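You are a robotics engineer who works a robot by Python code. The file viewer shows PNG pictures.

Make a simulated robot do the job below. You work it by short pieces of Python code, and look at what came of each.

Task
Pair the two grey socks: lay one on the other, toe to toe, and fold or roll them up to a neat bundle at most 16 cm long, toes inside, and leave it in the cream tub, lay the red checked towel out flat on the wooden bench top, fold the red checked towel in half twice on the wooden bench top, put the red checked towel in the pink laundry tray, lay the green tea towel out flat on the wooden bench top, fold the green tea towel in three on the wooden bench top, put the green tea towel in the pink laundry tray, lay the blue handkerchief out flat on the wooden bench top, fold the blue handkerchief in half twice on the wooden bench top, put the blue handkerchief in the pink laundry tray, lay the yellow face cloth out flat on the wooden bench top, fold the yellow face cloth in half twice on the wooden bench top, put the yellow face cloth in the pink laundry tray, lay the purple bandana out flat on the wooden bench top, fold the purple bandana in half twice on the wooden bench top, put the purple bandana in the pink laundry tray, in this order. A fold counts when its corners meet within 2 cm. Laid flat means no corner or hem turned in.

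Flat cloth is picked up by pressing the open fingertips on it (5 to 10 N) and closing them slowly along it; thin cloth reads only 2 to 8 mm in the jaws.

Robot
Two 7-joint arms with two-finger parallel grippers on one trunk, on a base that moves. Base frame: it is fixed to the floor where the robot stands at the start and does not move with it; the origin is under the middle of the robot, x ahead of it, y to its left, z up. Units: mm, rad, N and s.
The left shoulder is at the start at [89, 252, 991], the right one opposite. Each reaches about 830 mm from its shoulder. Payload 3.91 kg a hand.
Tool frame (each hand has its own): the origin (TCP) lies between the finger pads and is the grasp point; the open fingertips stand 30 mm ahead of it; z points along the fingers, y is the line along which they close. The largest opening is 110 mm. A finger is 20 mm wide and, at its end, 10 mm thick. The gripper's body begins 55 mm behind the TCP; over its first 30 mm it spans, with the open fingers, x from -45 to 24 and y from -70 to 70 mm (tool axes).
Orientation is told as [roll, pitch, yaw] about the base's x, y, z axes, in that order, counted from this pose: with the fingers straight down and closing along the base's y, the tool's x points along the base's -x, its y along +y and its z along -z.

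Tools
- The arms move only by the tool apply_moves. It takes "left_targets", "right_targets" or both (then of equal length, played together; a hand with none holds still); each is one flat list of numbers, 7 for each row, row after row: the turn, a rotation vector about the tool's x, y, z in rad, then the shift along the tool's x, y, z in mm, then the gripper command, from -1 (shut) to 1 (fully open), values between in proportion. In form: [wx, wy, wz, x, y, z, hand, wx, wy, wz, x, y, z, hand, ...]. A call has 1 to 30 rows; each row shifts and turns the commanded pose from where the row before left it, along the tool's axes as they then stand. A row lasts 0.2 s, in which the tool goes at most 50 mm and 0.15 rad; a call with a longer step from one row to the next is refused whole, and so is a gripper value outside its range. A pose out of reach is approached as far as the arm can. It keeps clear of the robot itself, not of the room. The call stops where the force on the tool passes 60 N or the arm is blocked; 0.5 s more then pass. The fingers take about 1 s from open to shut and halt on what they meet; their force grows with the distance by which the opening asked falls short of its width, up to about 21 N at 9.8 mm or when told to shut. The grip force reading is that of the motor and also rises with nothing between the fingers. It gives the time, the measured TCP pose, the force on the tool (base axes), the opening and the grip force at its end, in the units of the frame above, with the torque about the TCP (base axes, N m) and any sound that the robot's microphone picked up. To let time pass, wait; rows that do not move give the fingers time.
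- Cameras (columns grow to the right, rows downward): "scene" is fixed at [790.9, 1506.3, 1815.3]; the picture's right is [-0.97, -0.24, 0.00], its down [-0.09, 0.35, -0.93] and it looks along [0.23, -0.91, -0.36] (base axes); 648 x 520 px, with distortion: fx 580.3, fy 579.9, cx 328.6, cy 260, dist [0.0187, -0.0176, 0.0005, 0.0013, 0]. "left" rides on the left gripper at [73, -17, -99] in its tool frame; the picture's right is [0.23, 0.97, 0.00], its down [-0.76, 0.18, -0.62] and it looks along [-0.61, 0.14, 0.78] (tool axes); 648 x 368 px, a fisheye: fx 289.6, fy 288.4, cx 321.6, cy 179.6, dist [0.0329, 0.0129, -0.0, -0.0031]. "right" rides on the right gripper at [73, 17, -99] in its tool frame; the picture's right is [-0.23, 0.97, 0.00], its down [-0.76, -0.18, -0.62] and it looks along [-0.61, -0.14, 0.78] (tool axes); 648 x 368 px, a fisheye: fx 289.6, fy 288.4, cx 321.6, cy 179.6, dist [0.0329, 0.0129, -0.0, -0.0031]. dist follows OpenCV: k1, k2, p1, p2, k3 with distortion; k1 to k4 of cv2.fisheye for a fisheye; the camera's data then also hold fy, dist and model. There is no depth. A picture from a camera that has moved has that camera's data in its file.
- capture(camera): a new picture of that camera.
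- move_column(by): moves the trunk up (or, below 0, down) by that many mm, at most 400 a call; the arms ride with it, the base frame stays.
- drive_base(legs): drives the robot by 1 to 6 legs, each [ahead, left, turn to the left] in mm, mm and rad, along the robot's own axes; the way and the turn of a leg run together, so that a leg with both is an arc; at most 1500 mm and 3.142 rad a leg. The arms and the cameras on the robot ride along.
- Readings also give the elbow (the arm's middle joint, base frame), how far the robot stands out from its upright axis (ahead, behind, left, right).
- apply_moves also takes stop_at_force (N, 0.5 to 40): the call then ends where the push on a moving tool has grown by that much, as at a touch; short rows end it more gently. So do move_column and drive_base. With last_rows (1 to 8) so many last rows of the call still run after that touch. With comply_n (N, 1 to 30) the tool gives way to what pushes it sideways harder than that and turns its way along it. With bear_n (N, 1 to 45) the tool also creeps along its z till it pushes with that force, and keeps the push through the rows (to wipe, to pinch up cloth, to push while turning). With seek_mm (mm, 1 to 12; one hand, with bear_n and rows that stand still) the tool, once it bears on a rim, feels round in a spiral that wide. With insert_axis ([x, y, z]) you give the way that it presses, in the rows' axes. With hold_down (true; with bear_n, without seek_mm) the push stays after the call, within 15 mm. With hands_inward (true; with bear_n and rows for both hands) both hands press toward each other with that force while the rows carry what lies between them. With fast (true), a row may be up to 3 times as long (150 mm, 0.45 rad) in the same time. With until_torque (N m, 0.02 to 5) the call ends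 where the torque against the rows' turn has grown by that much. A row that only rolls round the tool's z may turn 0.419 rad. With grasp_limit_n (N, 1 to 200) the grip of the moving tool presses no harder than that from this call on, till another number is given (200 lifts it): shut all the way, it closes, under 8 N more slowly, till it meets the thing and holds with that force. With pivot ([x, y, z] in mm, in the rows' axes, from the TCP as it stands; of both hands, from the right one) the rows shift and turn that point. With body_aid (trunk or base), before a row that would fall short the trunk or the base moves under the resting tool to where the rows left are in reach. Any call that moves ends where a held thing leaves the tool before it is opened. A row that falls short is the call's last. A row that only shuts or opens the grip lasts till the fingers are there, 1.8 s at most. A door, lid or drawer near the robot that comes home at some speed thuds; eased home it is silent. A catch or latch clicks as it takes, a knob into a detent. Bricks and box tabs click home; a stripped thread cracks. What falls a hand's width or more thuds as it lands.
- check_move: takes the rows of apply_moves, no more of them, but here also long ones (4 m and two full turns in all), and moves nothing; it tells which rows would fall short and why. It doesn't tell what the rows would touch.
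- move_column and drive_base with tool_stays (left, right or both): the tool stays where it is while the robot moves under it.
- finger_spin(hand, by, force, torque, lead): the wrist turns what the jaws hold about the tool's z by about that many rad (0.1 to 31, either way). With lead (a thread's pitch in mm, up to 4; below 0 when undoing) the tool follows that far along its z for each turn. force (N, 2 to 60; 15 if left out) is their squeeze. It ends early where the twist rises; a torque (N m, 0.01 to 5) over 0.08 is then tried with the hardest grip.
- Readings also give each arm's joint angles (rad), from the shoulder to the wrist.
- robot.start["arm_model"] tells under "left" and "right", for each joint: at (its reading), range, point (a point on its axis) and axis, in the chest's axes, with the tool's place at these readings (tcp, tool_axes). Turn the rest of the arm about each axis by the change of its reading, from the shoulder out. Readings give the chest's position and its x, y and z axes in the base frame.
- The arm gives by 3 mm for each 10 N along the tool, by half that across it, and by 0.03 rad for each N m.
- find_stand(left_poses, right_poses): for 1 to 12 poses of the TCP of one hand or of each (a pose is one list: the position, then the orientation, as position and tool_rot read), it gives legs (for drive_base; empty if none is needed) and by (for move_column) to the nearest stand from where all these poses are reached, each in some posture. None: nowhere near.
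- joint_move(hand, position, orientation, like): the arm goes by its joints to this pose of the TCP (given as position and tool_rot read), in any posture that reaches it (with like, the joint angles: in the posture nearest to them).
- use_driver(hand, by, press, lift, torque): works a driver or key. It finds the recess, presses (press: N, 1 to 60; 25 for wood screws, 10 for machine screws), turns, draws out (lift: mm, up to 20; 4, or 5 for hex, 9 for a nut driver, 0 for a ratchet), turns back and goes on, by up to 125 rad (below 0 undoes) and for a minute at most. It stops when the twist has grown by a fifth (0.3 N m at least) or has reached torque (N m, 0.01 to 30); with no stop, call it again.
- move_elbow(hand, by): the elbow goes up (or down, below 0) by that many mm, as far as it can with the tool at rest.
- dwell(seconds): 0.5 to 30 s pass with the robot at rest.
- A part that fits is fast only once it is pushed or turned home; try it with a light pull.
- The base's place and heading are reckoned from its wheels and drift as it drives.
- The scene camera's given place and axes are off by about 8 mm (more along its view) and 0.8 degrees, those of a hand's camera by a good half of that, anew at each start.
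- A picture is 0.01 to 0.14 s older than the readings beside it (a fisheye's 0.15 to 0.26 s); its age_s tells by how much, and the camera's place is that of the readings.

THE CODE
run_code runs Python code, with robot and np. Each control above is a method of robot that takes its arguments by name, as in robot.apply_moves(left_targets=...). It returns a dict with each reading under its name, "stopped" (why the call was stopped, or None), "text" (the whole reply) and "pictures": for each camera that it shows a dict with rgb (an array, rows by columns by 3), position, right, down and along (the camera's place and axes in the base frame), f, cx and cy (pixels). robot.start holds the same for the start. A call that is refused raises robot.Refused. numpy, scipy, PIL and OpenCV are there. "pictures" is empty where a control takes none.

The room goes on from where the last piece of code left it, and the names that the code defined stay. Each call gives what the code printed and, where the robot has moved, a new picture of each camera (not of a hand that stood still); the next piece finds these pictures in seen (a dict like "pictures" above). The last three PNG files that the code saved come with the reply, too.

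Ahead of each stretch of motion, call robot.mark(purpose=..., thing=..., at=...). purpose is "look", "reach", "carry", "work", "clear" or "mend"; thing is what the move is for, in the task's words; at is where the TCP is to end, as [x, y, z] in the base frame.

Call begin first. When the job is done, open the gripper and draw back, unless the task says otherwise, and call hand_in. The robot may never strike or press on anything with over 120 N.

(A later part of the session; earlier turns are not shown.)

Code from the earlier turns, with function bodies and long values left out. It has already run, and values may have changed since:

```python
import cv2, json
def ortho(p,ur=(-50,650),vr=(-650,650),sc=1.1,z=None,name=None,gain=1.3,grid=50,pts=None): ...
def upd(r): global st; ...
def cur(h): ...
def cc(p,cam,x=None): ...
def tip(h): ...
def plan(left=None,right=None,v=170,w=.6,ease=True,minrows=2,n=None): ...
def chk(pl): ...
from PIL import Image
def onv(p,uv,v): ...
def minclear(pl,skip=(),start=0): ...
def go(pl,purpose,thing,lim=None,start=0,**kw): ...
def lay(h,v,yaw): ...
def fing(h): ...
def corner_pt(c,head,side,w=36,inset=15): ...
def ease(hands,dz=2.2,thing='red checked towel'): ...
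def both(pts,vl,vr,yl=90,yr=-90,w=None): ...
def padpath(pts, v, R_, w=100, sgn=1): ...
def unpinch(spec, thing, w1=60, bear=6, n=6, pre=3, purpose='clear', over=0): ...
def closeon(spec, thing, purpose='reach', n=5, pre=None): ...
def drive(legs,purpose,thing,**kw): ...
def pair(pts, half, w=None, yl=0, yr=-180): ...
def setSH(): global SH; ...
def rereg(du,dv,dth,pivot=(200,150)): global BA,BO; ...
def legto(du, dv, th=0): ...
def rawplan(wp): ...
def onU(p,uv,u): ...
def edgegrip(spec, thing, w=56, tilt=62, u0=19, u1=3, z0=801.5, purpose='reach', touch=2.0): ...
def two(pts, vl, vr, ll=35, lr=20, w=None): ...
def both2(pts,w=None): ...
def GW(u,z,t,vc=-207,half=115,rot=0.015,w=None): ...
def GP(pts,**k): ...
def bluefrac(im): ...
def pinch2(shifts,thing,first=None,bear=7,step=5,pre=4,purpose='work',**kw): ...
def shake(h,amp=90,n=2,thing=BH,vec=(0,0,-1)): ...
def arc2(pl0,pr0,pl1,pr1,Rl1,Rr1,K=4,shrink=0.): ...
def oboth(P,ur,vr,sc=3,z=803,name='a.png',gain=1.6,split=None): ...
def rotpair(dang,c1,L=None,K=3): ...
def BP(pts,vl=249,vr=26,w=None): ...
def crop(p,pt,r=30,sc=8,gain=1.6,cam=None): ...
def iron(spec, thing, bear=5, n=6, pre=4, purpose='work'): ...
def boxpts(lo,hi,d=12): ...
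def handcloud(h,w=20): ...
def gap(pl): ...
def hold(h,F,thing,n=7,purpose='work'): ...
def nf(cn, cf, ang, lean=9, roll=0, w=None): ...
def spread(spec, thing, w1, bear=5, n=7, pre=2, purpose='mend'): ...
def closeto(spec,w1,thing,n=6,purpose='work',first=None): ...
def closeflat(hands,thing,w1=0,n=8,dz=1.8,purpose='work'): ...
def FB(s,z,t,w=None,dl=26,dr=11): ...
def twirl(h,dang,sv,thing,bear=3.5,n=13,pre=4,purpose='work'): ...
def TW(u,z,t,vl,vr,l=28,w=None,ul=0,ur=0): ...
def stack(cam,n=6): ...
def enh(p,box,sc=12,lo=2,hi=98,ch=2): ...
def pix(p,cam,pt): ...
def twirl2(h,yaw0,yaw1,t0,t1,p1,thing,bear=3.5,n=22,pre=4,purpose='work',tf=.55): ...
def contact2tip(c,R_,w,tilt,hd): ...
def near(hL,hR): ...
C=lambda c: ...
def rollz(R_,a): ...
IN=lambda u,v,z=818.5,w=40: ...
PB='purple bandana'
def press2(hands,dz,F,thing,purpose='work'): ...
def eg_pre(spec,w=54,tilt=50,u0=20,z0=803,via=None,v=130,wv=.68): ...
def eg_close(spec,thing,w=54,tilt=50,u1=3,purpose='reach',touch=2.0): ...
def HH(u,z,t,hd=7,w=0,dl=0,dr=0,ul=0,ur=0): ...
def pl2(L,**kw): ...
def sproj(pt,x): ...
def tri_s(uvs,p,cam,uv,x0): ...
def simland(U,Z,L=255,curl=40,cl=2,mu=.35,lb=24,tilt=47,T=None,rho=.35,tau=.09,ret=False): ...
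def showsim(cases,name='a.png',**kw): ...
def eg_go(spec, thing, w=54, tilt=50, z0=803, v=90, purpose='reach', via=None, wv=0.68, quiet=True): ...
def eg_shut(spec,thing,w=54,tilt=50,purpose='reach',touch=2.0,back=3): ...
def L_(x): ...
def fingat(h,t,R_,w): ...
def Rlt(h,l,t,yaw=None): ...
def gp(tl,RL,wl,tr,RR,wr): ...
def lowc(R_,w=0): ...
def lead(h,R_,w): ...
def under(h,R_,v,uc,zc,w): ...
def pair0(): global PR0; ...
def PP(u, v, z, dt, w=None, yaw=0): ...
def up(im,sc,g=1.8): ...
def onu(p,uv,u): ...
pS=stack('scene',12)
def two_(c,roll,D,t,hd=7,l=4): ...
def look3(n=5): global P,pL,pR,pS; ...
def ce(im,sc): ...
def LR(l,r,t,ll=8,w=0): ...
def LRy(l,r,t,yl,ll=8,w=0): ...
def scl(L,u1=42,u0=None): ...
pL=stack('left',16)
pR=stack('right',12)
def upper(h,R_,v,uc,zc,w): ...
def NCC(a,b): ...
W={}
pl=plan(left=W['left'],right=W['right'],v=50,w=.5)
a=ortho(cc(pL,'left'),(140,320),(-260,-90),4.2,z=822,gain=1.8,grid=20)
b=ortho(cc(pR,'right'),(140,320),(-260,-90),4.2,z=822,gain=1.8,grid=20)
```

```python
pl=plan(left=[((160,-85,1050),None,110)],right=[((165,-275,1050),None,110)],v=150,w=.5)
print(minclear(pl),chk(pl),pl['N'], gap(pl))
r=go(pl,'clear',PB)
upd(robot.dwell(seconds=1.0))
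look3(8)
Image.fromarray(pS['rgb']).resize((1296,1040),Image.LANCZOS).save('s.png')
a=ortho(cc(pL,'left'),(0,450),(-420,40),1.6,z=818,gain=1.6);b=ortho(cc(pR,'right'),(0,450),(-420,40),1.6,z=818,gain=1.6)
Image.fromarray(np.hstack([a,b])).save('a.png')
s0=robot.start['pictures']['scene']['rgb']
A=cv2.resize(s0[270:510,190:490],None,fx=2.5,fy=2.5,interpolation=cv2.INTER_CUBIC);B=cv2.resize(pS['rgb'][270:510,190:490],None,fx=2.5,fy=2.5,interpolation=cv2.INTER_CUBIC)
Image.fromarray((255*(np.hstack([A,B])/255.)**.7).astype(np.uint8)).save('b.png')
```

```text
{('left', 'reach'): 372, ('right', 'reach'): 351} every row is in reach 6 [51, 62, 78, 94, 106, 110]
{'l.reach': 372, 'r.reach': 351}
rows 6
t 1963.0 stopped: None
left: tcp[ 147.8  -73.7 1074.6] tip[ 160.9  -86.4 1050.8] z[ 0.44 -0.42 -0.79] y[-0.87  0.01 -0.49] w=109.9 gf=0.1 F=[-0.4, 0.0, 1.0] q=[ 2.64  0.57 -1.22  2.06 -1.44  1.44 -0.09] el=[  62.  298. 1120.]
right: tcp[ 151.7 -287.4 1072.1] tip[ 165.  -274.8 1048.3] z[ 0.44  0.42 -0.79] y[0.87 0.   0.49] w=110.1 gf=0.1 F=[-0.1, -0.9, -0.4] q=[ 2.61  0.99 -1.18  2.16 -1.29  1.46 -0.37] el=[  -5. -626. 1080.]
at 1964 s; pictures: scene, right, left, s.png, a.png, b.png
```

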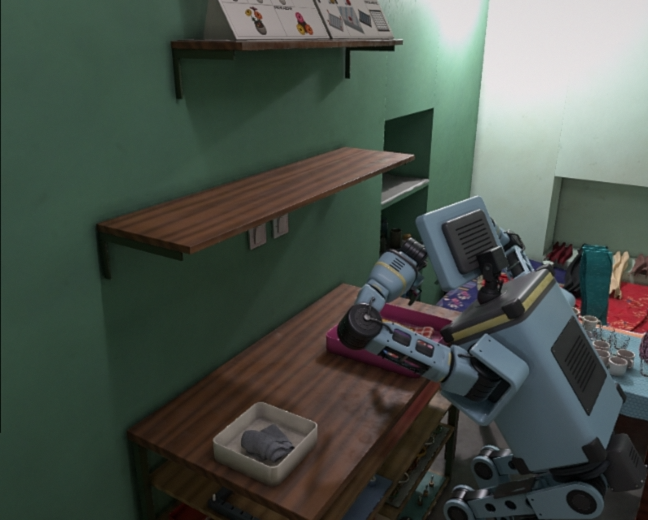

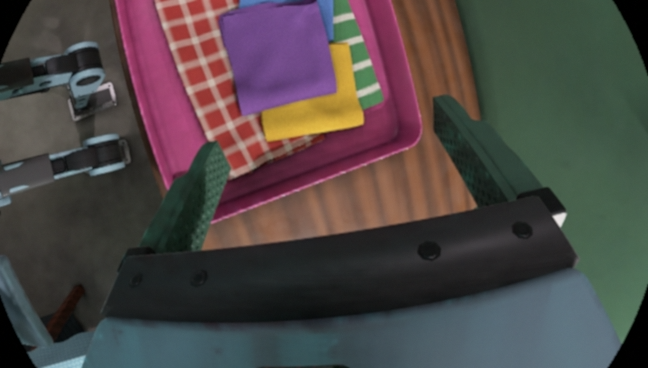

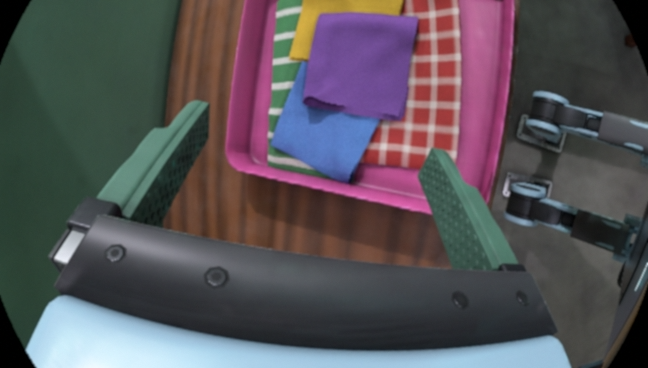

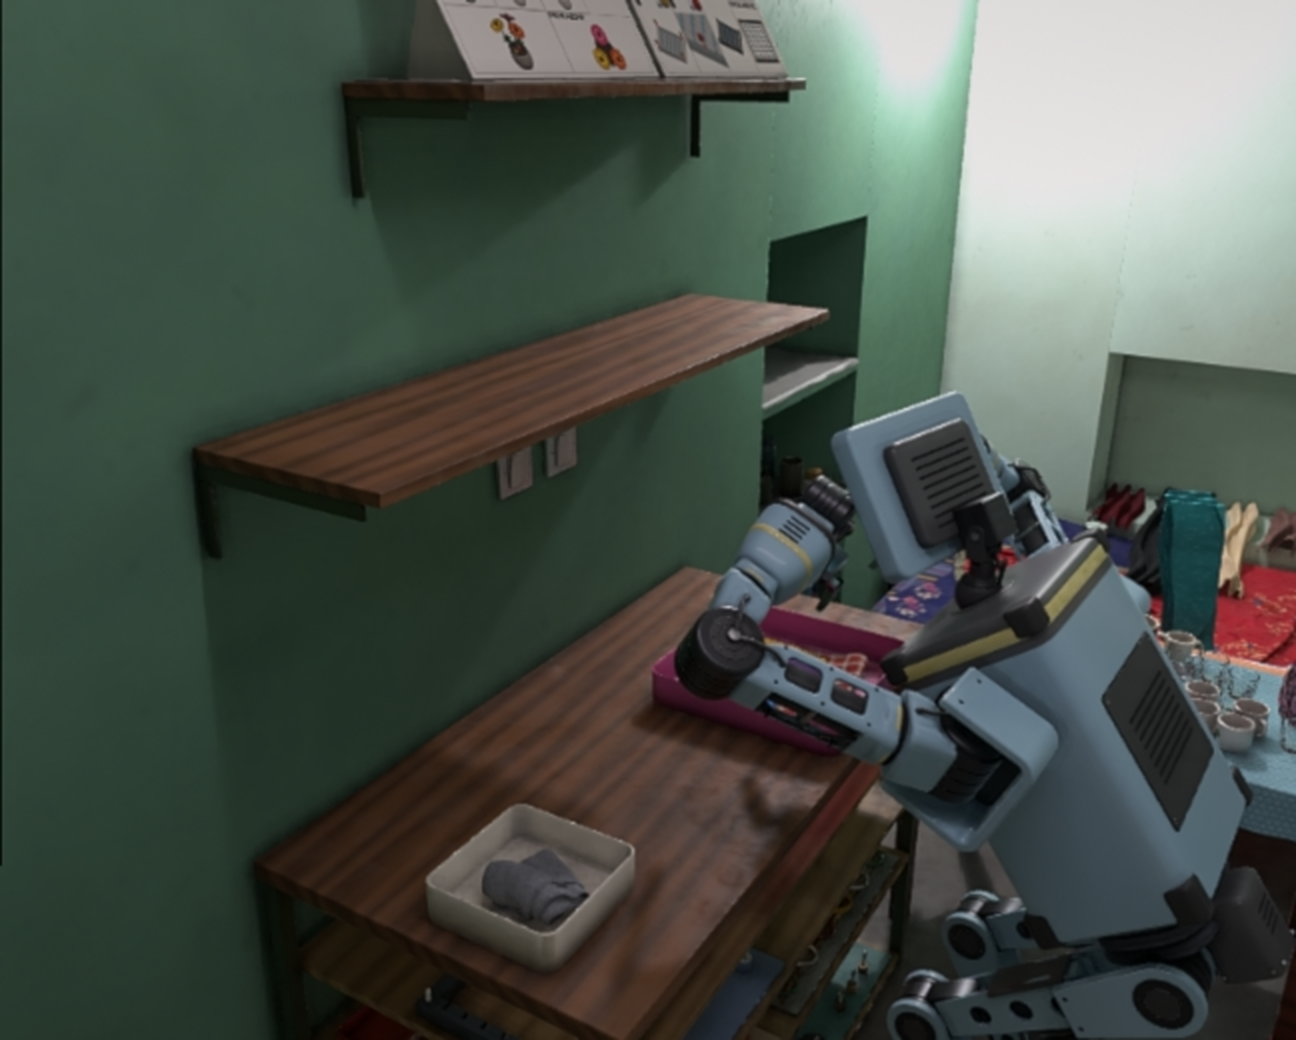

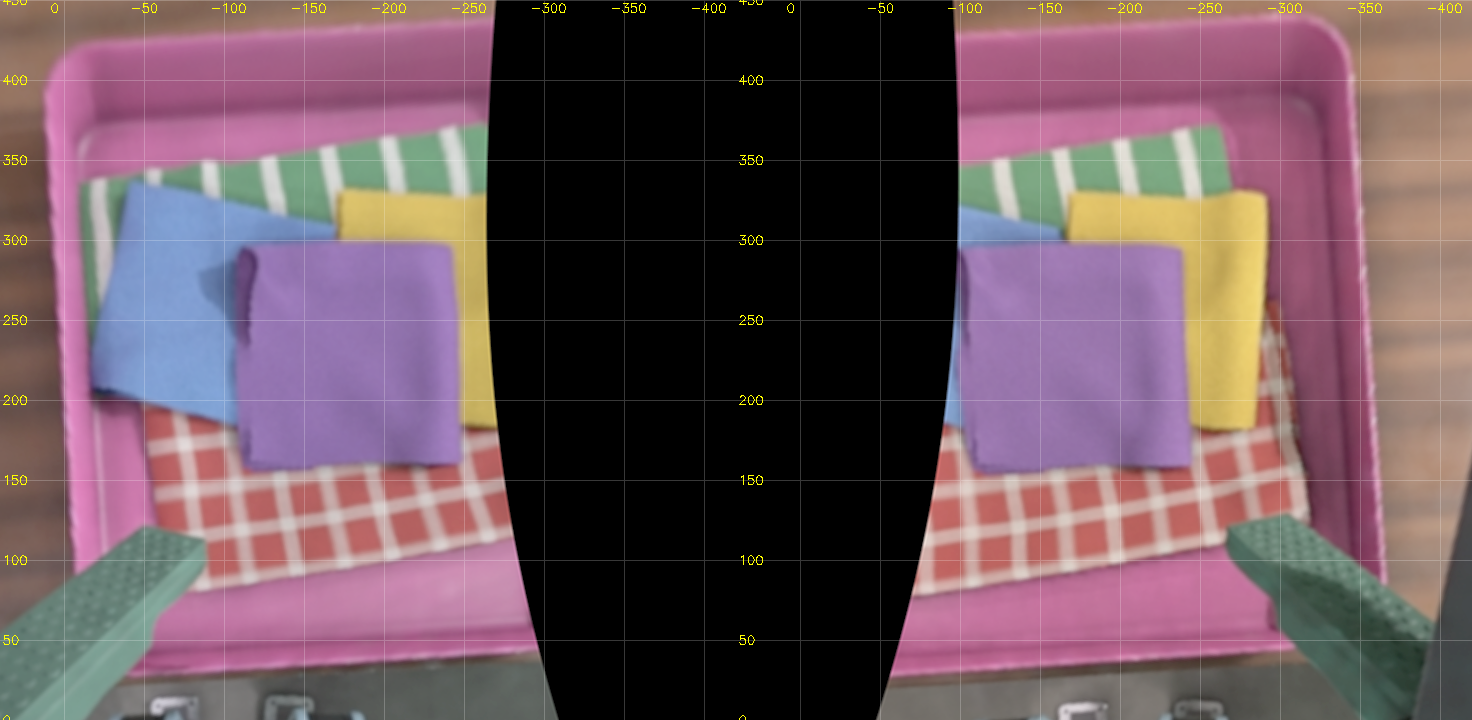

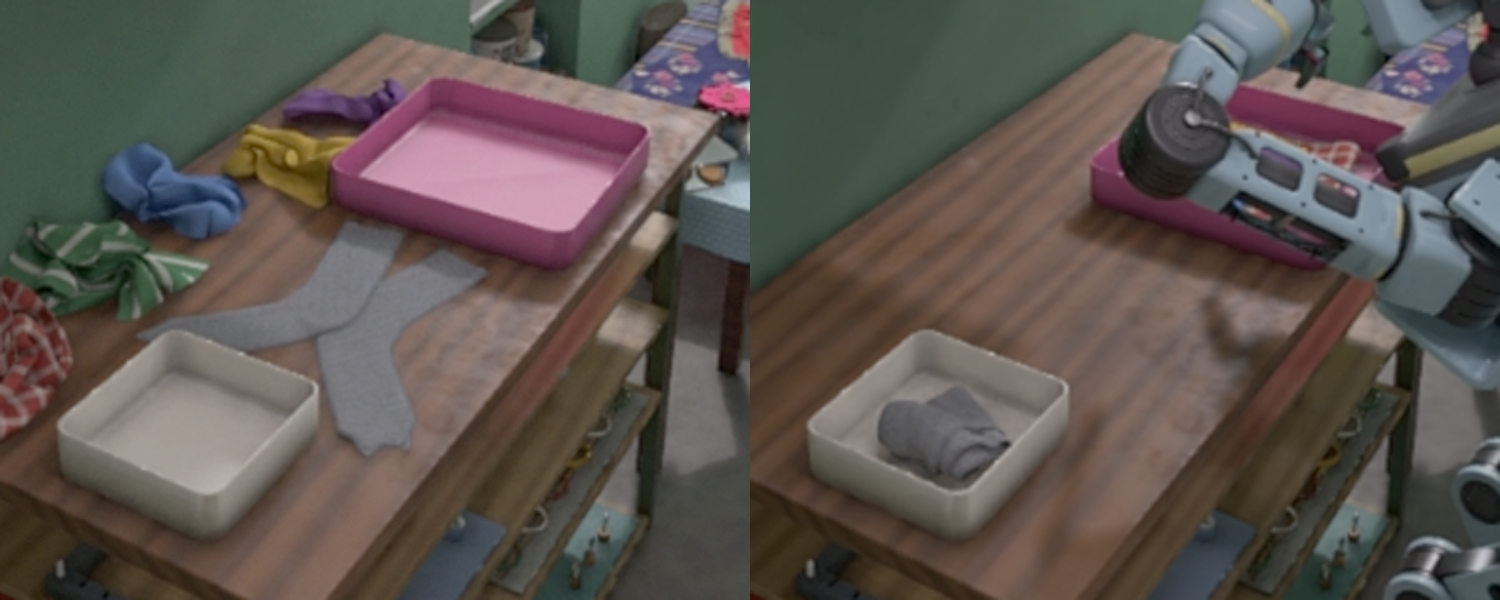

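Request:
hand_in()

```text
Handed in.
```

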